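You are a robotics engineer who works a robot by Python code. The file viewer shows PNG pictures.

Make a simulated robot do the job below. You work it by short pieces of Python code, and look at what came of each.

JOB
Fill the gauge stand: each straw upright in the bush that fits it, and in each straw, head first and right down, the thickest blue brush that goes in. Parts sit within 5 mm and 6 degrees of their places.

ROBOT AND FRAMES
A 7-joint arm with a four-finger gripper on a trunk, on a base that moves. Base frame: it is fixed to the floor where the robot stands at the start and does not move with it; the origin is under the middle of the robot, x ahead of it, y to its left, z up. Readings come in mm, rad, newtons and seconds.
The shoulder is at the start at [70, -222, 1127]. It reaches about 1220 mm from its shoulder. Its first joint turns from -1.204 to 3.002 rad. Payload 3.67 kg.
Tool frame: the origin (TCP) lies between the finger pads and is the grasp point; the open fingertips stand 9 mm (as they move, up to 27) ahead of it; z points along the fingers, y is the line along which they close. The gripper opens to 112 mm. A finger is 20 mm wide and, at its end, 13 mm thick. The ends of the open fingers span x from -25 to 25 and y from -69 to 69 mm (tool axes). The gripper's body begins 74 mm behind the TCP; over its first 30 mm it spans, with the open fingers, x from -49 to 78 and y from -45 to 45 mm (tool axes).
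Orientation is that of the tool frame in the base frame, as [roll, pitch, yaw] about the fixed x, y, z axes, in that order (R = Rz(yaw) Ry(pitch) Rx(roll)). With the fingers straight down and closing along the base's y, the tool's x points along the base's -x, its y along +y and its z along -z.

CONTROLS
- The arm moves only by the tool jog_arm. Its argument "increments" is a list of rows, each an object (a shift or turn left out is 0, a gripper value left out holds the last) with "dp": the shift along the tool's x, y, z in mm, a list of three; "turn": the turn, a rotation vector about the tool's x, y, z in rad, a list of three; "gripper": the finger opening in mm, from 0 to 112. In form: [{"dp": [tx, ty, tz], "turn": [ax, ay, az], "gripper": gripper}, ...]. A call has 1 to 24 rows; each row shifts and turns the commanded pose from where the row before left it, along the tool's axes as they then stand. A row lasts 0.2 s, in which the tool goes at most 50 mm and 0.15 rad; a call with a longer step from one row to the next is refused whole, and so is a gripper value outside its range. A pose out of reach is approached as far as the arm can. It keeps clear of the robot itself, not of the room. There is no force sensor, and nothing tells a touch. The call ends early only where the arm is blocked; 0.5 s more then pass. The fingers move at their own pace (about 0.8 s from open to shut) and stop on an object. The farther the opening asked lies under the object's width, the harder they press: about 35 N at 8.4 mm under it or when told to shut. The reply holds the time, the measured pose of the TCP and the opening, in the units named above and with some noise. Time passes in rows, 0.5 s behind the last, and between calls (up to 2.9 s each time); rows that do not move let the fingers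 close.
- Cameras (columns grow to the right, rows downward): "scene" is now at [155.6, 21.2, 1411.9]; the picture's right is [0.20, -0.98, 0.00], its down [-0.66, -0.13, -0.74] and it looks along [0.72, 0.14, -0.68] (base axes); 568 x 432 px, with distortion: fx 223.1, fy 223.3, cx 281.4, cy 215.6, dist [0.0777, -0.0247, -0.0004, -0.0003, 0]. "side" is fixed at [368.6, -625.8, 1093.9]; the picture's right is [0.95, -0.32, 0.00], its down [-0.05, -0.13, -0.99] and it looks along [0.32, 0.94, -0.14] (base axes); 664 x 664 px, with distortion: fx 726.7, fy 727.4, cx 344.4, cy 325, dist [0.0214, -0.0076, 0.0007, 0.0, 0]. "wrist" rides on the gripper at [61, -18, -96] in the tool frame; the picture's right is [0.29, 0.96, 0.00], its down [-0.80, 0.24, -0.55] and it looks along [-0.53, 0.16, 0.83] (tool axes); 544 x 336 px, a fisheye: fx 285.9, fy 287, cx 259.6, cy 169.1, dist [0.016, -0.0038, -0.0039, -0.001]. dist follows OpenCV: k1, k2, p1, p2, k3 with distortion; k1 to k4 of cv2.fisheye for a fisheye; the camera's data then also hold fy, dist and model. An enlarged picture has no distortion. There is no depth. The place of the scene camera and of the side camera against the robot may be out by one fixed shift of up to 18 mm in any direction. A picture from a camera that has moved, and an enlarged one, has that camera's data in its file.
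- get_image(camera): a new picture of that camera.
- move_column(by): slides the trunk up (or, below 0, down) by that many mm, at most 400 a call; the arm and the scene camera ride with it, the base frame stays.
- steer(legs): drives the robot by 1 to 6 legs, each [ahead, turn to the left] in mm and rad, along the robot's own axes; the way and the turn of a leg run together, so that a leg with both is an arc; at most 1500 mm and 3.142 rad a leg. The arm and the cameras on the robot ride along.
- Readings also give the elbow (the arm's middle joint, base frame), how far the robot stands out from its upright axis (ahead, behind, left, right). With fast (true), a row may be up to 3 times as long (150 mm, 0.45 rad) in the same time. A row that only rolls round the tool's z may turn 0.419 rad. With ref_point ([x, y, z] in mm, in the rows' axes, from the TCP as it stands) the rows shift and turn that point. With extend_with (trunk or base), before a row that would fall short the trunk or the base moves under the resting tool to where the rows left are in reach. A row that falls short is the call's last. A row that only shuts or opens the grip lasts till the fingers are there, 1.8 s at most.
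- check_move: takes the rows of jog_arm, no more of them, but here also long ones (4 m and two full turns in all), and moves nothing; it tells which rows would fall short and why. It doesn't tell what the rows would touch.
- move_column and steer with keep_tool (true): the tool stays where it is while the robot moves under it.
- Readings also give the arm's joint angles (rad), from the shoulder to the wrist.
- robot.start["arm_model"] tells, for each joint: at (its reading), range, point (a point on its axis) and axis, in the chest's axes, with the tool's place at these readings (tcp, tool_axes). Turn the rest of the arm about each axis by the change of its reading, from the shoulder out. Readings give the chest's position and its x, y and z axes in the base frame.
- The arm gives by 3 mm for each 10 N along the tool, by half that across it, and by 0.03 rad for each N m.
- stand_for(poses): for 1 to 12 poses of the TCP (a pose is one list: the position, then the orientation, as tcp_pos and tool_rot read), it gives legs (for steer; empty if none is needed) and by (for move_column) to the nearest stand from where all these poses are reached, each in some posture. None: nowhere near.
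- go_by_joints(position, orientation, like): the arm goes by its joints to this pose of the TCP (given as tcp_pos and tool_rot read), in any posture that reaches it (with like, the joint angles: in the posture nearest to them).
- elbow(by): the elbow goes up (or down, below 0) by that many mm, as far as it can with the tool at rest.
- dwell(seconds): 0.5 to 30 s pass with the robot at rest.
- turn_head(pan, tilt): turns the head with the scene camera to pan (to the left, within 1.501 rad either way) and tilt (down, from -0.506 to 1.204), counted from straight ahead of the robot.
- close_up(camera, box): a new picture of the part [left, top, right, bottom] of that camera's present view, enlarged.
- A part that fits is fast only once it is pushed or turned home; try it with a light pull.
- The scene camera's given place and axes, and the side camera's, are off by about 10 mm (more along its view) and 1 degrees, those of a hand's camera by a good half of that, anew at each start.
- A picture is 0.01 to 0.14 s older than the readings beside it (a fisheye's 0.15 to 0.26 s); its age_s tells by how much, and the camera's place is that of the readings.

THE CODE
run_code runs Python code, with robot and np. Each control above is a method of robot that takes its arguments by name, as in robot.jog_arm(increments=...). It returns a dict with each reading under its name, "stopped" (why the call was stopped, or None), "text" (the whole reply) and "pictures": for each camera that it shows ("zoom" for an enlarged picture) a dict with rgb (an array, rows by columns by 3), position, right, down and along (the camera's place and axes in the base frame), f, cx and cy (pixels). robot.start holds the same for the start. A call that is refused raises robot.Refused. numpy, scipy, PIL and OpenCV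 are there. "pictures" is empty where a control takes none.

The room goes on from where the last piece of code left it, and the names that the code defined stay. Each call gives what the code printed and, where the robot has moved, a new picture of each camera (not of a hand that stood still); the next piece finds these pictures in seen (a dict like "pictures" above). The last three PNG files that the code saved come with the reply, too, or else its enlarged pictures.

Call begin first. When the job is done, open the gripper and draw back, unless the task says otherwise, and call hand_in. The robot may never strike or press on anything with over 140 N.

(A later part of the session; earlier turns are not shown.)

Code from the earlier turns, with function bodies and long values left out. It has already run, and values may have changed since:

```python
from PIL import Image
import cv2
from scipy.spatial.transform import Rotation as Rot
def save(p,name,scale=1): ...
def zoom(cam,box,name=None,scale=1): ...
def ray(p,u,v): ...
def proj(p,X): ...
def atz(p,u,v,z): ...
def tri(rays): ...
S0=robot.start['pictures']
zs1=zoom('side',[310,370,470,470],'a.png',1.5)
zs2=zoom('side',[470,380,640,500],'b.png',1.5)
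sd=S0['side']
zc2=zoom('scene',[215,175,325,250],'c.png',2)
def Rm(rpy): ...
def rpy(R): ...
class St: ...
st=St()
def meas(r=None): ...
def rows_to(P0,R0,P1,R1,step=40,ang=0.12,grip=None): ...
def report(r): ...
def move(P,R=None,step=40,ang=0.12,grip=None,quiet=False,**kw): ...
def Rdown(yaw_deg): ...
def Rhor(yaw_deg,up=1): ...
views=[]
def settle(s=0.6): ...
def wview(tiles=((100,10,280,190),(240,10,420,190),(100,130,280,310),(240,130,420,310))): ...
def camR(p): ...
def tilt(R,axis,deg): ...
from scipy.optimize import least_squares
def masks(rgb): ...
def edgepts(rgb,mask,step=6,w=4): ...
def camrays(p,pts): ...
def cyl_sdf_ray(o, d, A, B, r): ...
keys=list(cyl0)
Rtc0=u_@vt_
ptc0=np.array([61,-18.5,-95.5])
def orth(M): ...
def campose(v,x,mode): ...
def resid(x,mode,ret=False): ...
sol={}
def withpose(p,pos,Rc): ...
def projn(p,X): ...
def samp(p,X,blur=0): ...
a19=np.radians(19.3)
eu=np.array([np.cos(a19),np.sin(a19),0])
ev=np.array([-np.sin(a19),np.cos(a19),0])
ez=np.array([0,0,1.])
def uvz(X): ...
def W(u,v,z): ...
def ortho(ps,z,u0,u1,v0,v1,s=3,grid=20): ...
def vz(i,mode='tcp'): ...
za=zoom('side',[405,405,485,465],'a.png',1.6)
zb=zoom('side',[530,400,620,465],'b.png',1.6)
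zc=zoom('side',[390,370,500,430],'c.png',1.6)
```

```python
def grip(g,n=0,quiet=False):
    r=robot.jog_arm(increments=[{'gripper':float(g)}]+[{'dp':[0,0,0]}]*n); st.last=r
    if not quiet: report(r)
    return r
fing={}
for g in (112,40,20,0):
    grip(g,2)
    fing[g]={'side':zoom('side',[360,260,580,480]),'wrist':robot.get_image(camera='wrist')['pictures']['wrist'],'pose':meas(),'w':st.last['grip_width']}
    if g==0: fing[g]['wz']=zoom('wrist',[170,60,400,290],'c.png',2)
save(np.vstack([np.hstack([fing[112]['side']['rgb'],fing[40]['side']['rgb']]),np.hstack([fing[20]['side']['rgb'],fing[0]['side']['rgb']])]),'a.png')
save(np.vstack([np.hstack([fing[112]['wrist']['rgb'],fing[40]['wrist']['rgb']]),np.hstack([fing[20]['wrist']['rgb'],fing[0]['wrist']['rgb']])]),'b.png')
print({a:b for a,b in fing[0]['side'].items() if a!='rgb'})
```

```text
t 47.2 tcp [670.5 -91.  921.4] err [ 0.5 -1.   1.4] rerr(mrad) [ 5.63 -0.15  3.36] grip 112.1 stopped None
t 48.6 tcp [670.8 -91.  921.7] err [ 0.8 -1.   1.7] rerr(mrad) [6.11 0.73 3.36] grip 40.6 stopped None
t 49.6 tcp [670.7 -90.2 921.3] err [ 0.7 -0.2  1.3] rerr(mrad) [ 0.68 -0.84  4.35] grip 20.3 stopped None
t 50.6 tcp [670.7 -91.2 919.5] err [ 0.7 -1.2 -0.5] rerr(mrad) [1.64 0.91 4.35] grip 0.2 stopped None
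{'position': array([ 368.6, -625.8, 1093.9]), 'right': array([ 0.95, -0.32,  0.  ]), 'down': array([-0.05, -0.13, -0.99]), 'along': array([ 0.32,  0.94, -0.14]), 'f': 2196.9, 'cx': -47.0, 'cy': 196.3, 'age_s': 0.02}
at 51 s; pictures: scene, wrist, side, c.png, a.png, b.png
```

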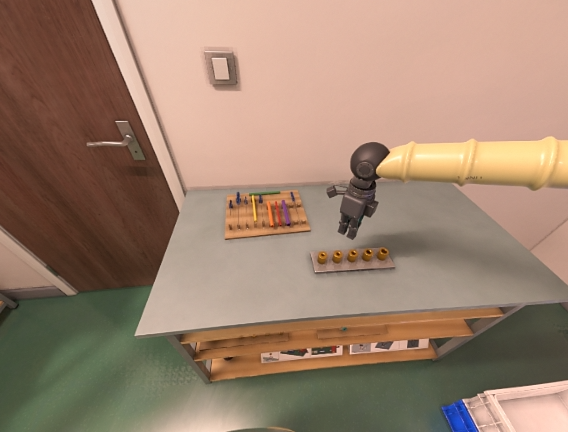

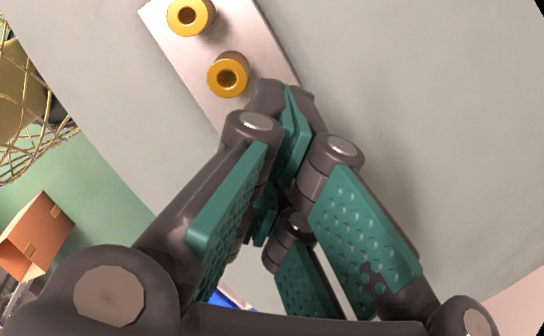

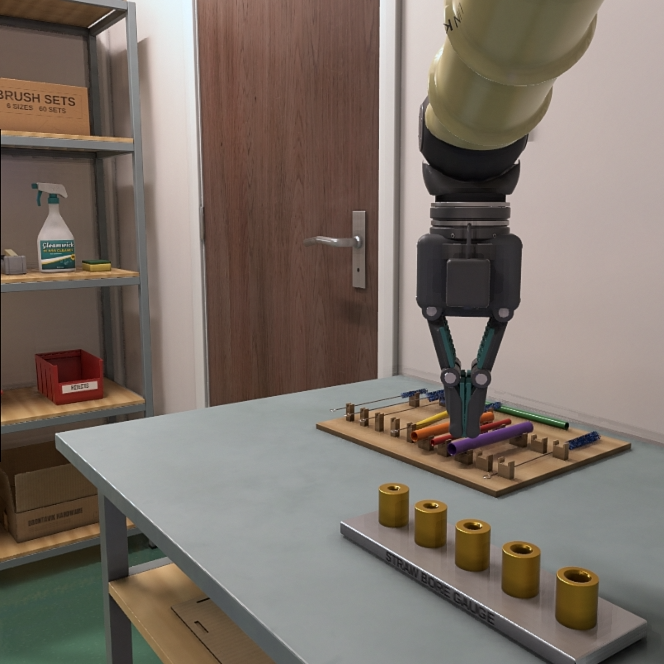

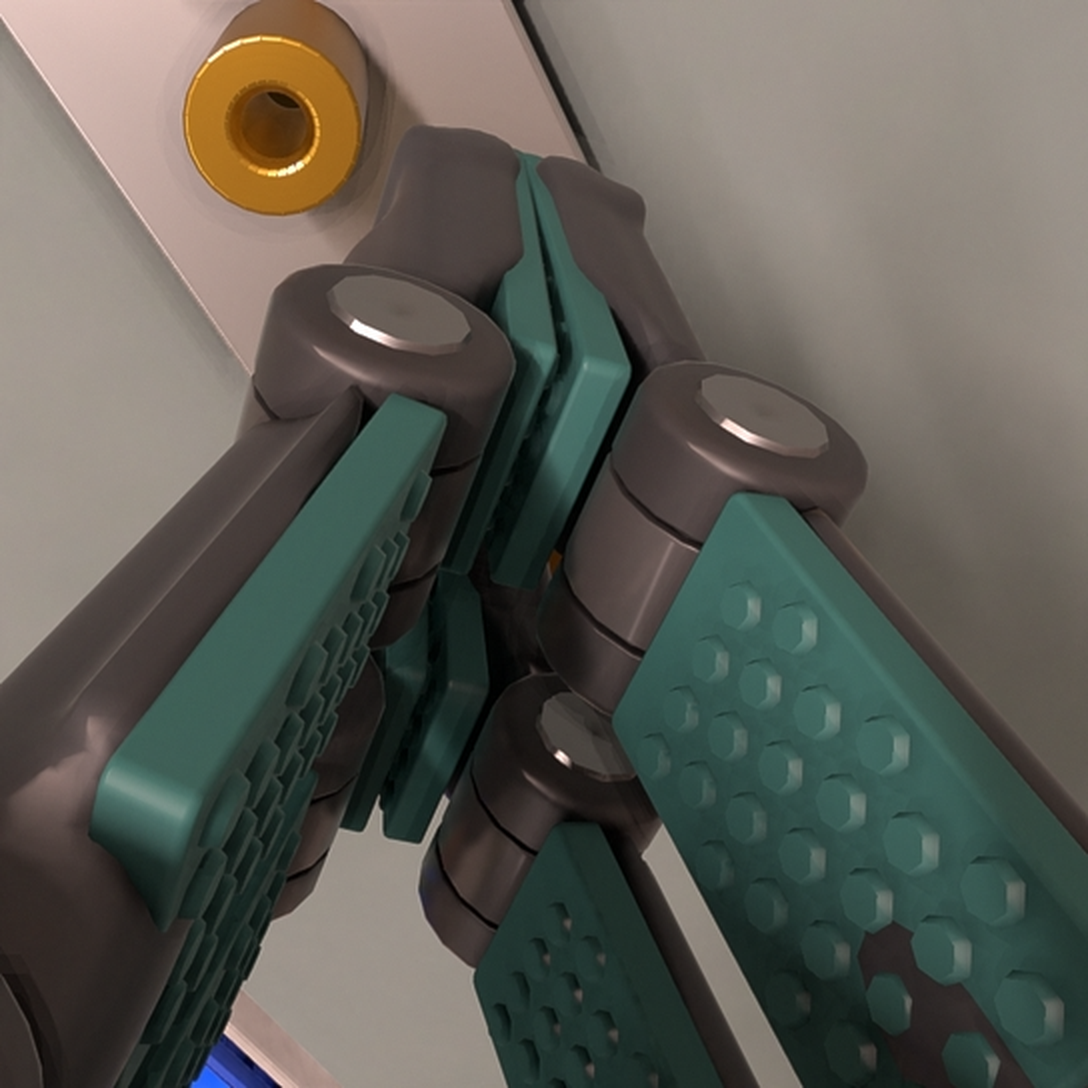

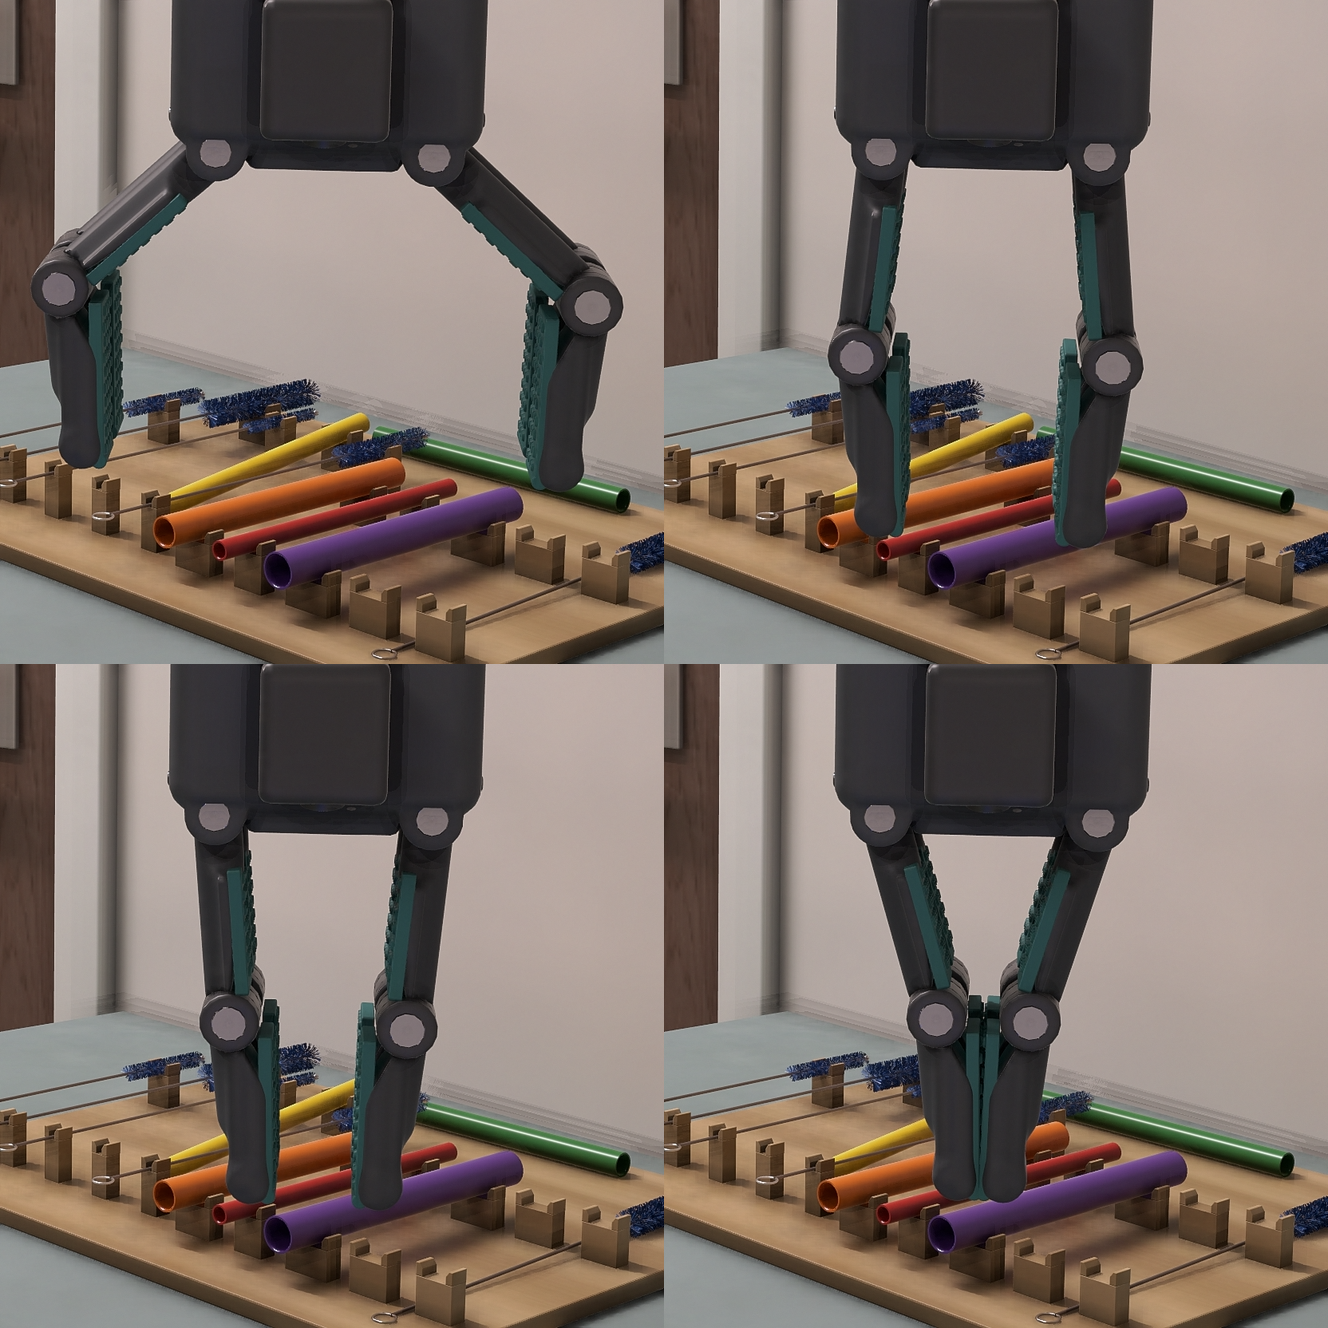

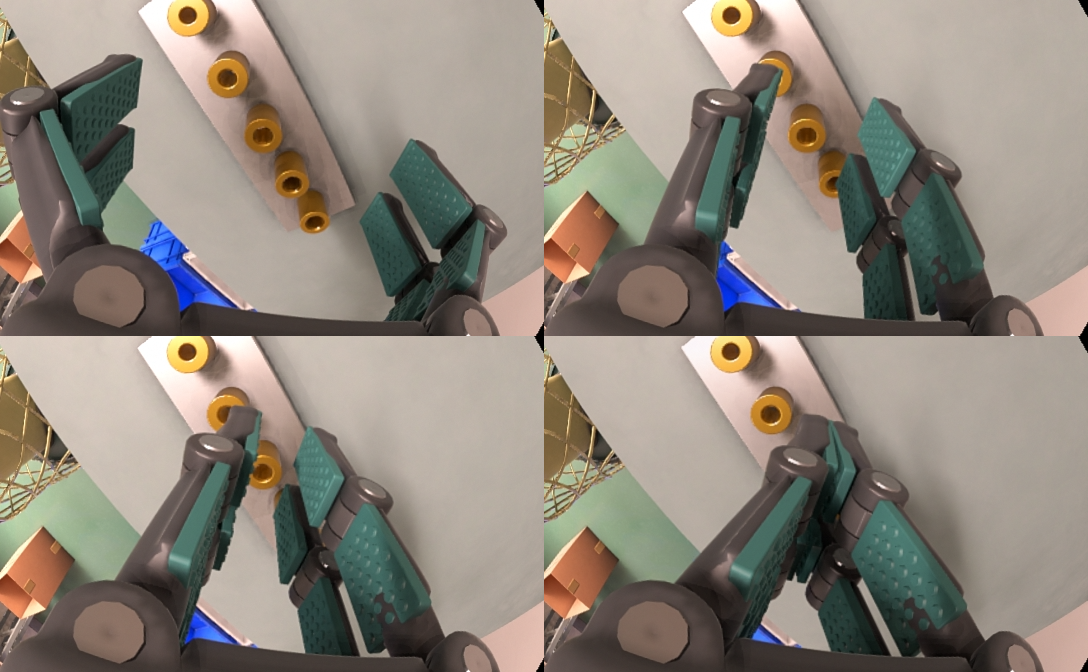

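```python
for g in fing: 
    p=fing[g]['wrist']; print(g,p['position'],Rot.from_matrix(orth(camR(p))).as_rotvec()*1000,fing[g]['pose'][0])
print(views[13]['full']['position'],Rot.from_matrix(orth(camR(views[13]['full']))).as_rotvec()*1000)
ims=[ortho(vz(i),825,520,630,-440,-200,s=4) for i in (10,11,12,13)]
save(np.vstack(ims[:2]),'a.png');save(np.vstack(ims[2:]),'b.png')
```

```text
112 [ 683.8  -30.7 1015.9] [2547.26 -268.24  -80.34] [670.5 -91.  921.4]
40 [ 684.1  -30.8 1016.2] [2547.81 -267.98  -81.03] [670.8 -91.  921.7]
20 [ 684.3  -28.3 1015.6] [2543.97 -267.04  -81.72] [670.7 -90.2 921.3]
0 [ 684.6  -28.7 1015.3] [2544.33 -266.98  -82.19] [670.7 -91.2 919.5]
[ 683.8  -30.7 1015.9] [2547.29 -267.97  -80.15]
at 51 s; pictures: a.png, b.png
```

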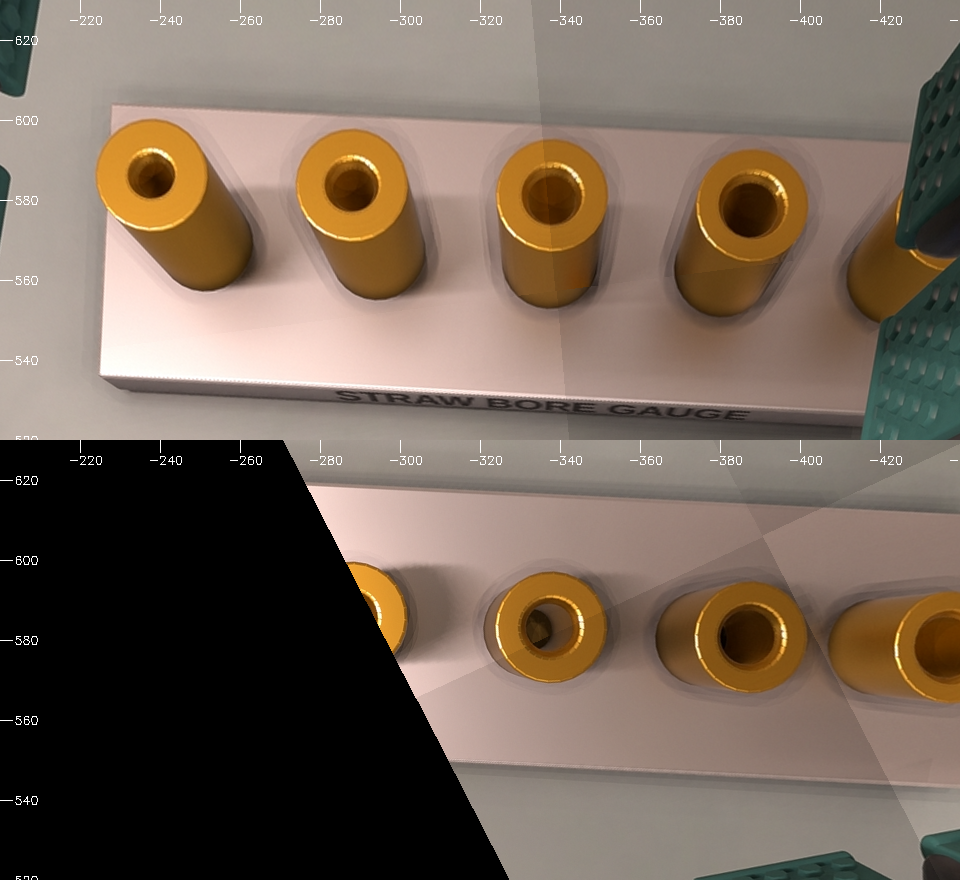

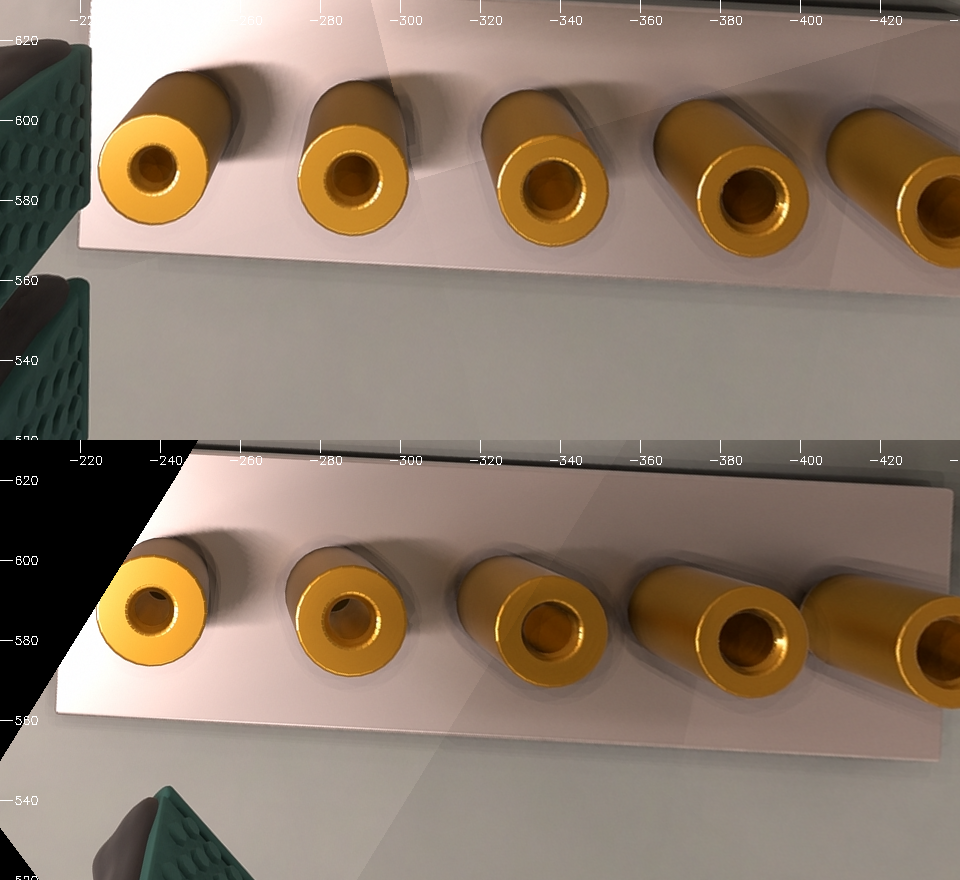

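```python
zb1=zoom('side',[370,470,500,600],'a.png',1.5)
zb2=zoom('side',[490,520,620,650],'b.png',1.5)
zb3=zoom('scene',[308,225,398,285],'c.png',2)
print({a:b for a,b in zb3.items() if a!='rgb'})
print({a:b for a,b in zc2.items() if a!='rgb'})
```

```text
{'position': array([ 155.6,   20.6, 1414.3]), 'right': array([ 0.2 , -0.98, -0.  ]), 'down': array([-0.66, -0.13, -0.74]), 'along': array([ 0.72,  0.15, -0.68]), 'f': 1437.4, 'cx': -169.9, 'cy': -34.4, 'age_s': 0.031}
{'position': array([ 155.6,   21.2, 1411.9]), 'right': array([ 0.2 , -0.98,  0.  ]), 'down': array([-0.66, -0.13, -0.74]), 'along': array([ 0.72,  0.14, -0.68]), 'f': 1158.3, 'cx': 342.1, 'cy': 233.0, 'age_s': 0.014}
at 51 s; pictures: a.png, b.png, c.png
```

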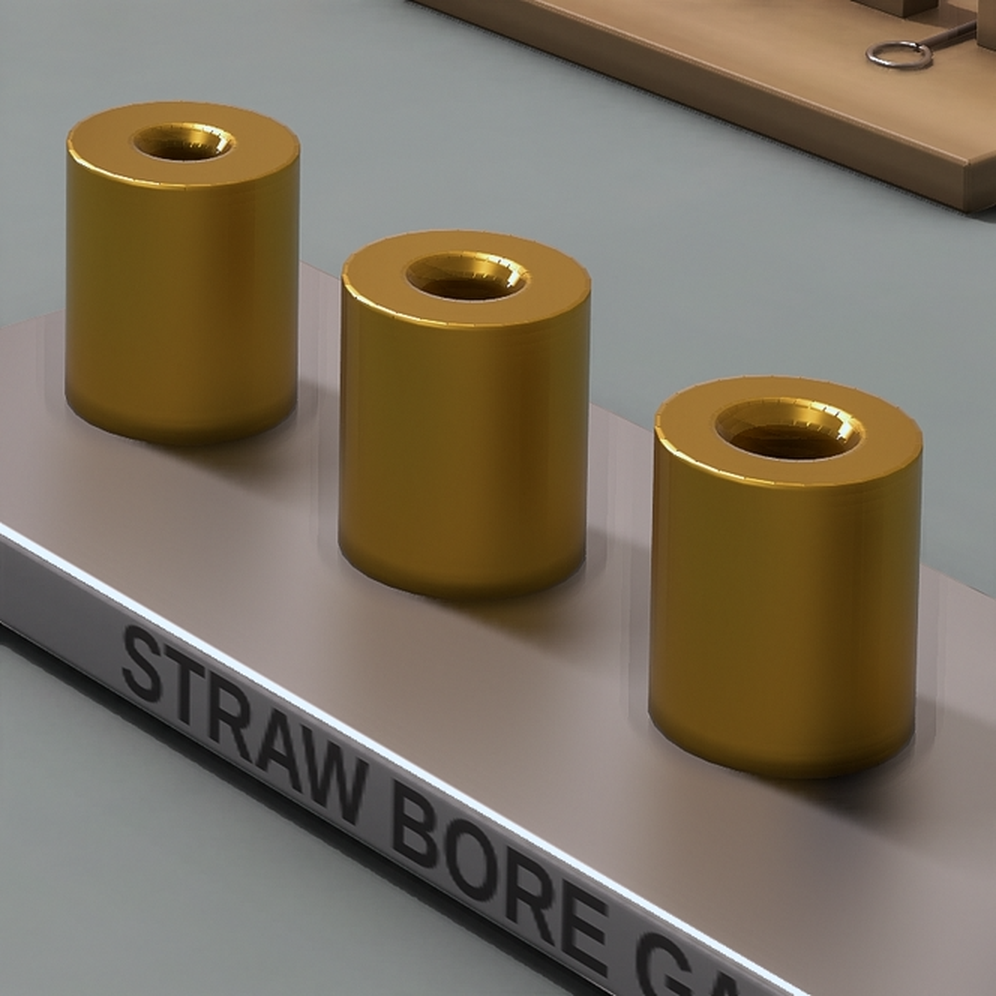

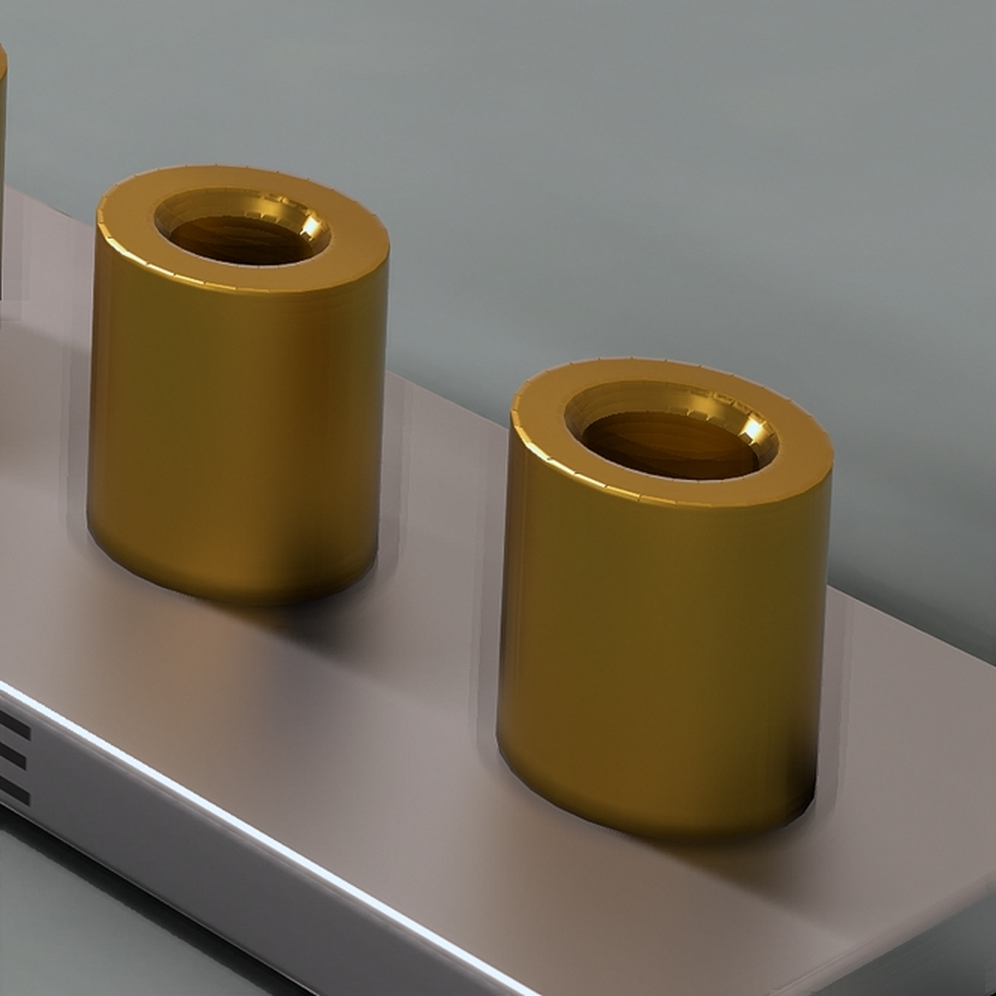

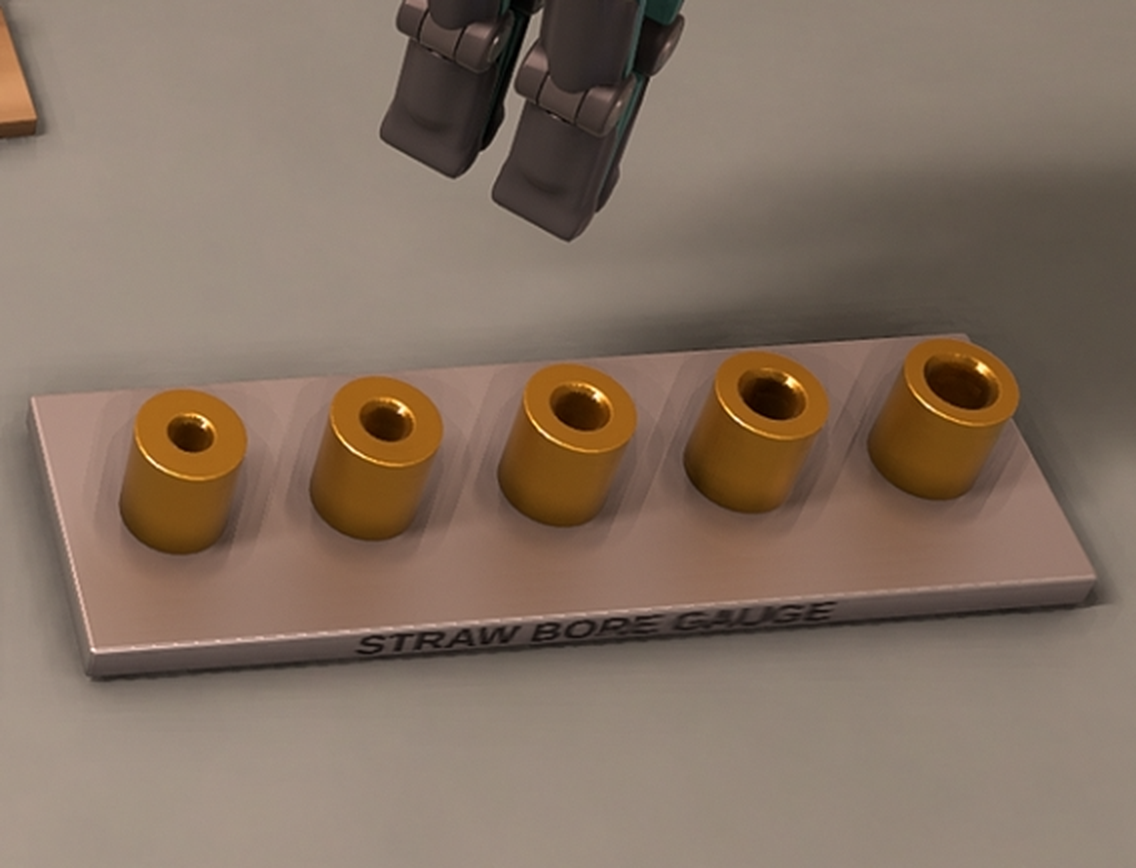

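```python
def px(u,v,s): return ((u+0.5)/s-0.5,(v+0.5)/s-0.5)
LM={'b1':(587.2,-238.1,825),'b2':(584.7,-288.05,825),'b3':(582.3,-338,825),'b4':(579.9,-387.95,825),'b5':(577.5,-437.9,825),
 'pu':(750.2,-154.8,808.2),'re':(750.2,-123.8,808.2),'or':(750.2,-92.8,808.2),'gr':(972.8,-154,794),
 'r1':(745.5,62,808),'r2':(745.5,31,808),'r3':(745.5,0,808),'r4':(745.5,-62,808),
 'cNL':(731,80.3,790),'cNR':(731,-235,790),'cFR':(986.5,-235,790),'cFL':(986.5,80.3,790)}
sobs=[('b1',zb1,px(184,142,1.5)),('b2',zb1,px(468,276,1.5)),('b3',zb1,px(790,429,1.5)),('b4',zb2,px(243,227,1.5)),('b5',zb2,px(671,429,1.5)),
 ('pu',za,px(624,717,1.6)),('re',za,px(367,630,1.6)),('or',za,px(124,548,1.6)),('gr',zb,px(433,455,1.6)),
 ('r1',zs1,px(144,437,1.5)),('r2',zs1,px(232,467,1.5)),('r3',zs1,px(325,499,1.5)),('r4',zs1,px(524,566,1.5)),
 ('cNL',zs1,px(38,519,1.5)),('cNR',zs2,px(156,799,1.5)),('cFR',zs2,px(943,515,1.5))]
cobs=[('b1',zb3,px(190,433,2)),('b2',zb3,px(386,420,2)),('b3',zb3,px(580,407,2)),('b4',zb3,px(771,394,2)),('b5',zb3,px(960,381,2)),
 ('pu',zc2,px(761,555,2)),('re',zc2,px(675,563,2)),('or',zc2,px(590,572,2)),('gr',zc2,px(673,219,2)),
 ('r1',zc2,px(149,622,2)),('r2',zc2,px(239,614,2)),('r3',zc2,px(329,605,2)),('r4',zc2,px(505,588,2)),
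 ('cNL',zc2,px(99,699,2)),('cNR',zc2,px(989,613,2)),('cFR',zc2,px(851,193,2)),('cFL',zc2,px(121,247,2))]
def corr(p,x):
    Rc=orth(camR(p)); return withpose(p,p['position']+Rc@x[:3],Rc@Rot.from_rotvec(x[3:6]/1000).as_matrix())
def lmres(x,ob):
    out=[]
    for k,p,uv in ob:
        q=corr(p,x); X=W(*LM[k]); d=(X-q['position'])@q['along']
        out.append((projn(q,X)-np.array(uv))*d/q['f'])
    return np.array(out)
CX={}
for name,ob in (('side',sobs),('scene',cobs)):
    s=least_squares(lambda x:np.r_[lmres(x,ob).ravel()/0.4,x[:3]/12,x[3:]/17],np.zeros(6),loss='soft_l1')
    CX[name]=s.x; print(name,s.x)
    for (k,_,_),e in zip(ob,lmres(s.x,ob)): print('  ',k,e,end='')
    print()
for k in LM:
    rs=[ray(corr(p,CX[n]),*uv) for n,ob in (('side',sobs),('scene',cobs)) for kk,p,uv in ob if kk==k]
    if len(rs)==2: X,e=tri(rs); print(k,uvz(X),uvz(X)-LM[k],e)
```

```text
side [14.59 25.05 20.08 -1.97  0.06 -0.78]
   b1 [-0.14 -0.07]   b2 [-0.17  0.01]   b3 [0.04 0.03]   b4 [0.46 0.05]   b5 [0.96 0.35]   pu [-0.26 -0.18]   re [-0.28 -0.16]   or [-0.29 -0.17]   gr [2.52 1.3 ]   r1 [0.3  0.36]   r2 [0.16 0.3 ]   r3 [-0.08  0.13]   r4 [-0.15  0.24]   cNL [ 1.17 -1.71]   cNR [-1.6  -2.81]   cFR [-0.41 -0.29]
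scene [ 2.66 -5.41 20.77 -6.26 11.74 -9.1 ]
   b1 [ 0.26 -0.04]   b2 [ 0.18 -0.01]   b3 [ 0.04 -0.03]   b4 [ 0.15 -0.02]   b5 [0.25 0.03]   pu [-0.35  0.53]   re [-0.03  0.43]   or [-0.32 -0.01]   gr [ 0.04 -0.33]   r1 [ 0.08 -0.01]   r2 [ 0.05 -0.08]   r3 [-0.26  0.23]   r4 [-0.27  0.57]   cNL [ 1.12 -2.31]   cNR [-1.78 -1.4 ]   cFR [-0.63  0.28]   cFL [ 2.51 -0.2 ]
b1 [ 587.44 -237.95  824.77] [ 0.24  0.15 -0.23] [0.08, 0.08]
b2 [ 584.91 -287.99  824.87] [ 0.21  0.06 -0.13] [0.1, 0.1]
b3 [ 582.28 -337.95  825.01] [-0.02  0.05  0.01] [0.02, 0.02]
b4 [ 579.7  -387.65  825.09] [-0.2   0.3   0.09] [0.12, 0.12]
b5 [ 577.08 -437.24  825.39] [-0.42  0.66  0.39] [0.21, 0.21]
pu [ 750.5  -155.13  808.23] [ 0.3  -0.33  0.03] [0.27, 0.27]
re [ 750.71 -123.85  808.06] [ 0.51 -0.05 -0.14] [0.16, 0.16]
or [750.27 -93.13 808.09] [ 0.07 -0.33 -0.11] [0.01, 0.01]
gr [ 969.47 -153.43  795.93] [-3.33  0.57  1.93] [0.17, 0.17]
r1 [745.11  62.01 808.42] [-0.39  0.01  0.42] [0.02, 0.02]
r2 [745.21  30.99 808.3 ] [-0.29 -0.01  0.3 ] [0.08, 0.08]
r3 [745.45  -0.26 808.25] [-0.05 -0.26  0.25] [0.07, 0.07]
r4 [745.64 -62.25 808.4 ] [ 0.14 -0.25  0.4 ] [0.17, 0.17]
cNL [730.27  81.63 787.9 ] [-0.73  1.33 -2.1 ] [0.25, 0.25]
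cNR [ 731.05 -237.09  787.67] [ 0.05 -2.09 -2.33] [0.02, 0.02]
cFR [ 986.55 -235.57  790.  ] [ 0.05 -0.57  0.  ] [0.22, 0.22]
at 51 s; pictures: none, as the robot has not moved
```

```python
Pm=np.mean([fing[g]['pose'][0] for g in fing],0); Rm_=orth(sum(fing[g]['pose'][1] for g in fing))
def on_tool_plane(p,uv,P,R,ax,val):
    o,d=ray(p,*uv); o=R.T@(o-P); d=R.T@d; return o+d*(val-o[ax])/d[ax]
for g,off,pts in ((112,(0,0),[(215,155),(432,158),(60,287),(592,307),(100,468),(540,489)]),(40,(664,0),[(880,155),(1099,158),(859,355),(1113,362),(896,537),(1063,546)]),(20,(0,664),[(215,817),(432,820),(231,1023),(405,1028),(268,1203),(358,1208)]),(0,(664,664),[(879,818),(1097,820),(937,1017),(1030,1020),(980,1199)])):
    q=corr(fing[g]['side'],CX['side'])
    print(g,[on_tool_plane(q,(u-off[0],v-off[1]),Pm,Rm_,0,-25)[1:].round(1).tolist() for u,v in pts])
```

```text
112 [[-28.0, -73.7], [27.2, -74.3], [-68.3, -37.3], [68.4, -37.0], [-57.0, 11.7], [57.5, 11.5]]
40 [[-27.8, -73.7], [28.0, -74.3], [-32.2, -20.3], [33.3, -21.2], [-21.5, 28.8], [22.2, 28.8]]
20 [[-28.0, -74.2], [27.2, -74.8], [-22.8, -19.7], [22.1, -20.2], [-12.0, 28.8], [11.5, 28.8]]
0 [[-28.0, -74.0], [27.4, -74.8], [-11.9, -21.7], [12.1, -21.9], [0.6, 27.0]]
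at 51 s; pictures: none, as the robot has not moved
```

```python
xh=sol['tcp'][:6].copy(); ptc=ptc0+xh[:3]; Rtc=Rot.from_rotvec(xh[3:6]/1000).as_matrix()@Rtc0
def intool(p): return withpose(p,ptc,Rtc)
I3=np.eye(3);O3=np.zeros(3)
q=intool(fing[0]['wz'])
for uv in [(399,313),(765,413),(527,156),(556,360)]:
    print(on_tool_plane(q,px(*uv,2),O3,I3,0,25))
q=intool(fing[112]['wrist'])
for uv in [(28,96),(490,219),(141,58),(413,139)]:
    print(on_tool_plane(q,uv,O3,I3,0,25))
qs=corr(sd,CX['side']);qc=corr(S0['scene'],CX['scene'])
print('table corners',uvz(tri([ray(qs,56,434),ray(qc,135,333)])[0]),uvz(tri([ray(qs,397,375),ray(qc,187,190)])[0]))
OFF=np.array([0.5,-1.2,1.1])
def goto(P,R=None,**kw): return move(np.array(P)-OFF,R,**kw)
def here(): return st.P+OFF
grip(22)
goto(W(700,-260,960),Rdown(-160.7))
goto(W(835,-154.8,865),Rdown(-160.7)); settle()
zw=zoom('wrist',[170,20,400,320],'a.png',2)
print(st.last['text'])
```

```text
[ 25.   -11.69 -18.1 ]
[ 25.    15.05 -18.07]
[25.    0.91 27.49]
[ 25.    -0.62 -18.74]
[ 25.   -73.01 -34.33]
[ 25.    71.51 -37.05]
[ 25.   -58.53  14.2 ]
[25.   59.98 12.29]
table corners [446.45 290.09 776.98] [1042.61  259.54  785.14]
t 51.3 tcp [671.5 -90.5 920.4] err [ 1.5 -0.5  0.4] rerr(mrad) [1.64 0.91 4.35] grip 22.0 stopped None
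t 53.2 tcp [745.9 -14.1 959.8] err [-0.19 -1.27  0.9 ] rerr(mrad) [5.61 0.92 4.15] grip 22.0 stopped None
t 54.7 tcp [838.3 128.9 865.7] err [-0.44 -2.18  1.8 ] rerr(mrad) [1.45 3.69 3.15] grip 22.0 stopped None
time_s: 55.3
tcp_pos: [838.7, 129.3, 866.0]
tool_rot: [-3.137, -0.001, 0.342]
grip_width: 22.0
joint angles: [1.768, 0.136, 1.169, 1.283, 1.878, 1.274, 0.719]
elbow: [582.6, -258.6, 1214.9]
trunk travel left (down, up): [-575.0, 265.0]
robot x, y, heading: [-1.8, 1.3, 0.001]
stands out: [915.0, 280.0, 300.0, 352.0]
chest position: [0.8, 0.2, 1126.7]
chest axes: [[1.0, 0.0002, -0.0003], [-0.0002, 1.0, 0.0001], [0.0003, -0.0001, 1.0]]
head pan, tilt: [0.199, 0.745]
at 55 s; pictures: scene, wrist, side, a.png
```

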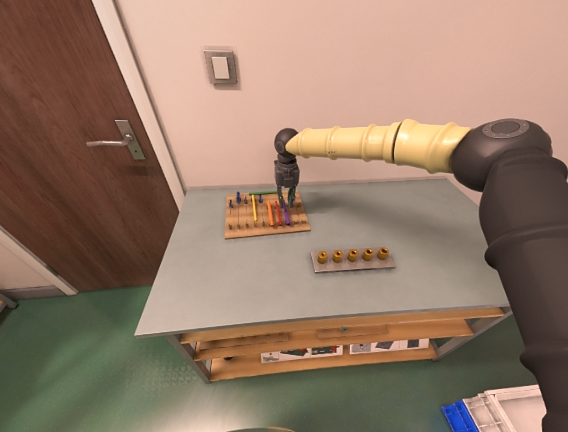

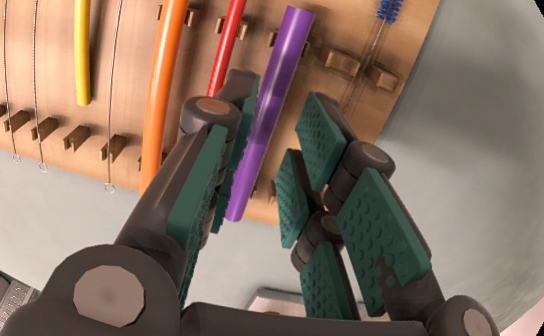

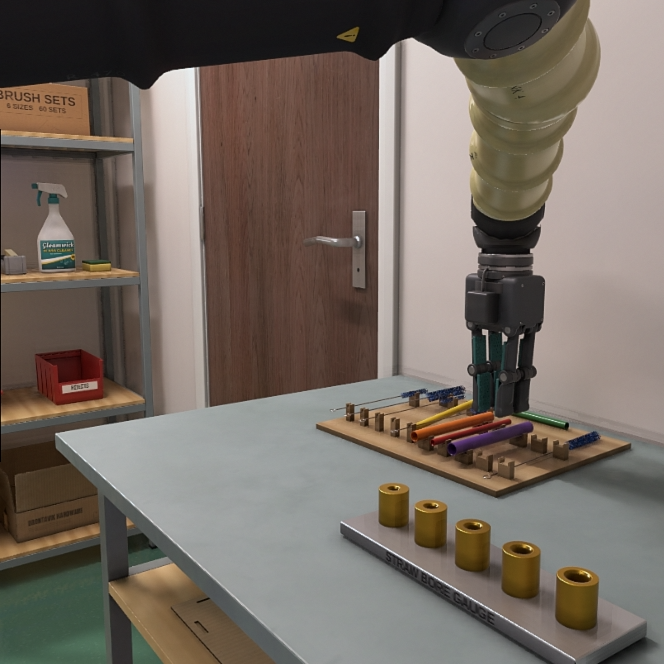

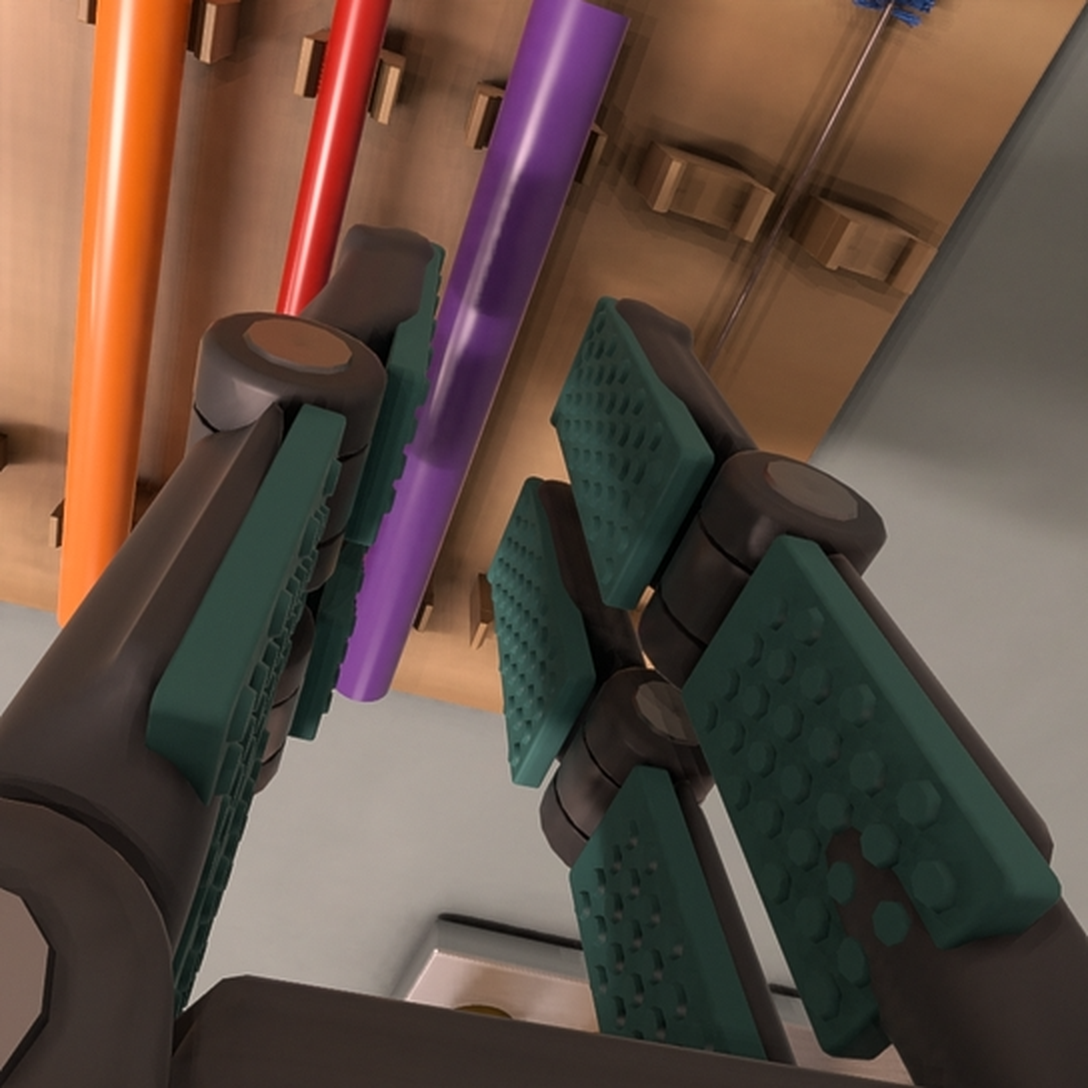

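```python
def tool_ortho(p,z,x0=-60,x1=70,y0=-45,y1=45,s=6,lines=(0,)):
    q=intool(p)
    Xg,Yg=np.meshgrid(np.arange(x1,x0,-1/s),np.arange(y0,y1,1/s),indexing='ij')
    o,ok=samp(q,np.stack([Xg,Yg,np.full_like(Xg,z)],-1)); o[~ok]=0
    im=np.clip(o,0,255).astype(np.uint8).copy()
    for y in lines:
        x=int(round((y-y0)*s)); 
        for a in range(0,im.shape[0],16): cv2.line(im,(x,a),(x,a+6),(0,255,255),1)
    for y in range(int(np.ceil(y0/10))*10,int(y1),10):
        x=int(round((y-y0)*s)); cv2.line(im,(x,0),(x,10),(255,255,255),1); cv2.putText(im,str(y),(x-10,22),0,0.4,(255,255,255),1)
    for x in range(int(np.ceil(x0/10))*10,int(x1),10):
        y=int(round((x1-x)*s)); cv2.line(im,(0,y),(10,y),(255,255,255),1); cv2.putText(im,str(x),(12,y+4),0,0.4,(255,255,255),1)
    return im
save(tool_ortho(zw,57,lines=(-7.3,0,7.3)),'a.png')
```

```text
at 55 s; pictures: a.png
```

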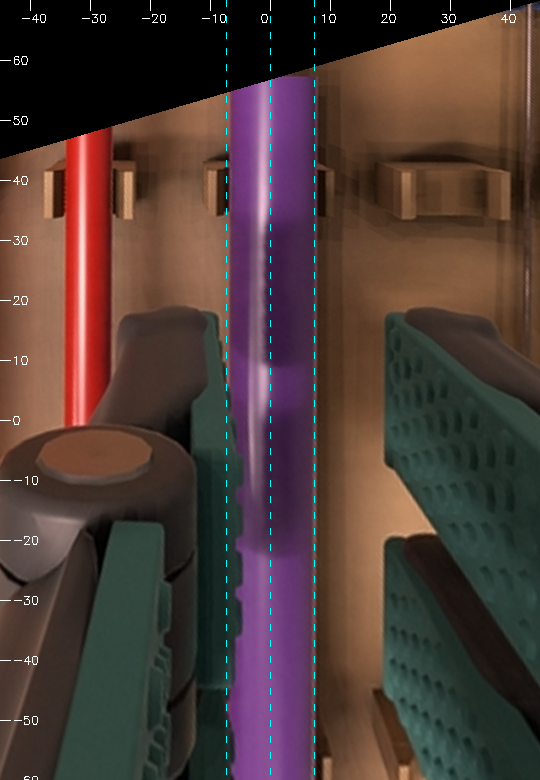

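```python
goto(W(836,-155.1,840),step=20)
goto(W(836,-155.1,821.5),step=6); settle()
zw=zoom('wrist',[170,20,400,320])
save(tool_ortho(zw,13.5,lines=(-7.3,0,7.3)),'a.png')
def szoom(X,half,name=None,scale=1,cam='side'):
    base=corr(sd,CX['side']) if cam=='side' else corr(robot_scene(),CX['scene'])
    u,v=proj(base,X); d=(np.array(X)-base['position'])@base['along']; h=max(half*base['f']/d,8)
    Wd,Ht=(664,664) if cam=='side' else (568,432)
    hv=h if cam=='side' else h*432/568
    u=min(max(u,h),Wd-h); v=min(max(v,hv),Ht-hv)
    z=zoom(cam,[round(u-h),round(v-hv),round(u+h),round(v+hv)],name,scale); return corr(z,CX[cam])
def robot_scene():
    return robot.get_image(camera='scene')['pictures']['scene']
z=szoom(W(836,-155,815),70,'b.png',1.5)
```

```text
t 56.0 tcp [839.3 128.6 840.2] err [-0.48 -2.53  1.3 ] rerr(mrad) [4.66 0.58 4.15] grip 22.0 stopped None
t 57.2 tcp [838.7 130.  821.3] err [-1.08 -1.13  0.9 ] rerr(mrad) [ 2.78 -0.08  4.15] grip 22.0 stopped None
at 58 s; pictures: scene, wrist, side, a.png, b.png
```

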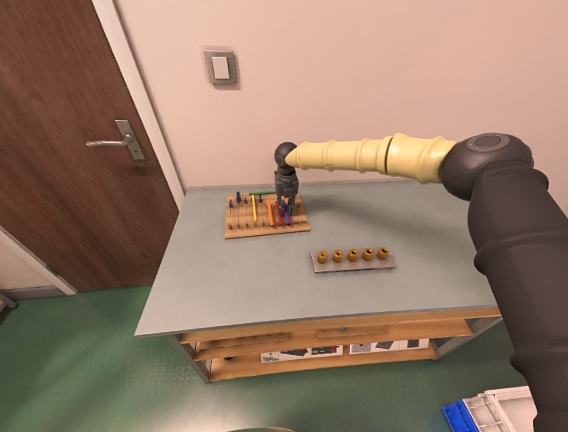

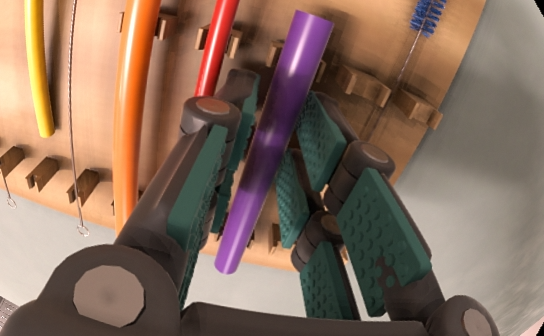

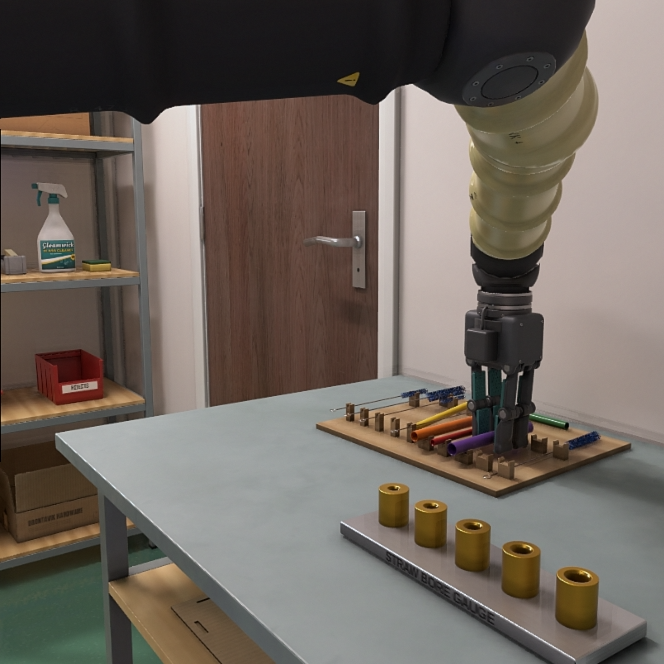

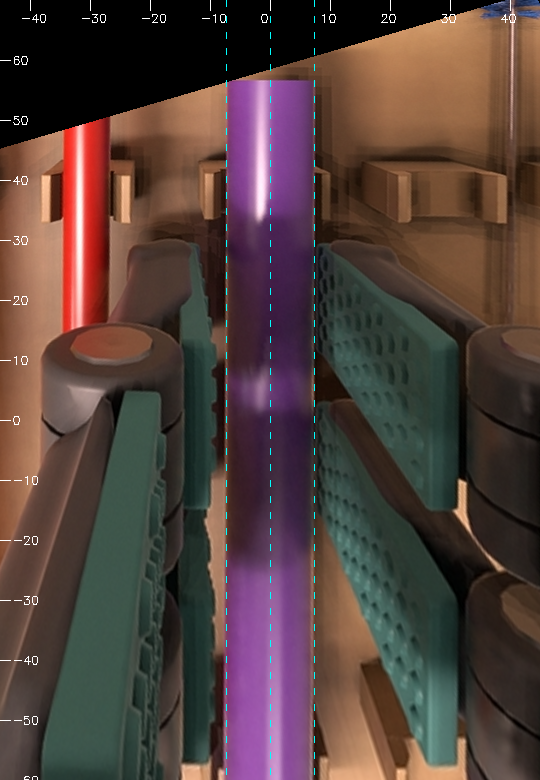

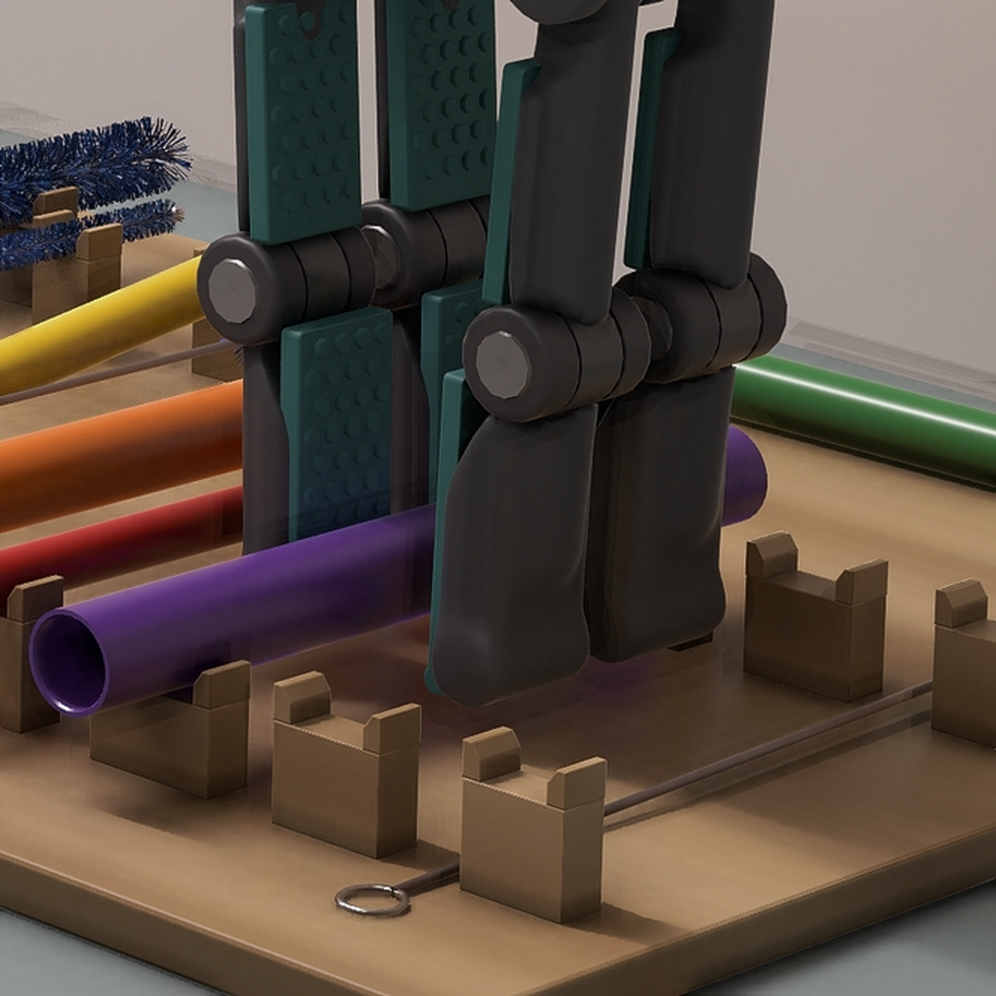

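```python
grip(10,2)
goto(W(836,-155.1,850),step=10)
goto(W(836,-155.1,960),step=30)
for yaw in (17,28):
    print(robot.check_move(increments=rows_to(st.P,st.R,W(580,-438,980),Rhor(yaw),step=50,ang=0.15))['text'])
zw=zoom('wrist',[170,0,400,320])
save(tool_ortho(zw,13.5,x0=-100,lines=(-7.3,0,7.3)),'a.png')
```

```text
t 58.7 tcp [839.2 129.5 820.8] err [-0.58 -1.63  0.4 ] rerr(mrad) [4.66 0.59 5.15] grip 14.4 stopped None
t 59.7 tcp [839.4 130.3 850.6] err [-0.38 -0.83  1.7 ] rerr(mrad) [4.66 0.59 5.15] grip 14.4 stopped None
t 61.0 tcp [841.7 130.4 962.5] err [ 1.92 -0.73  3.6 ] rerr(mrad) [4.66 0.58 4.15] grip 14.4 stopped None
every row is in reach
every row is in reach
at 61 s; pictures: scene, wrist, side, a.png
```

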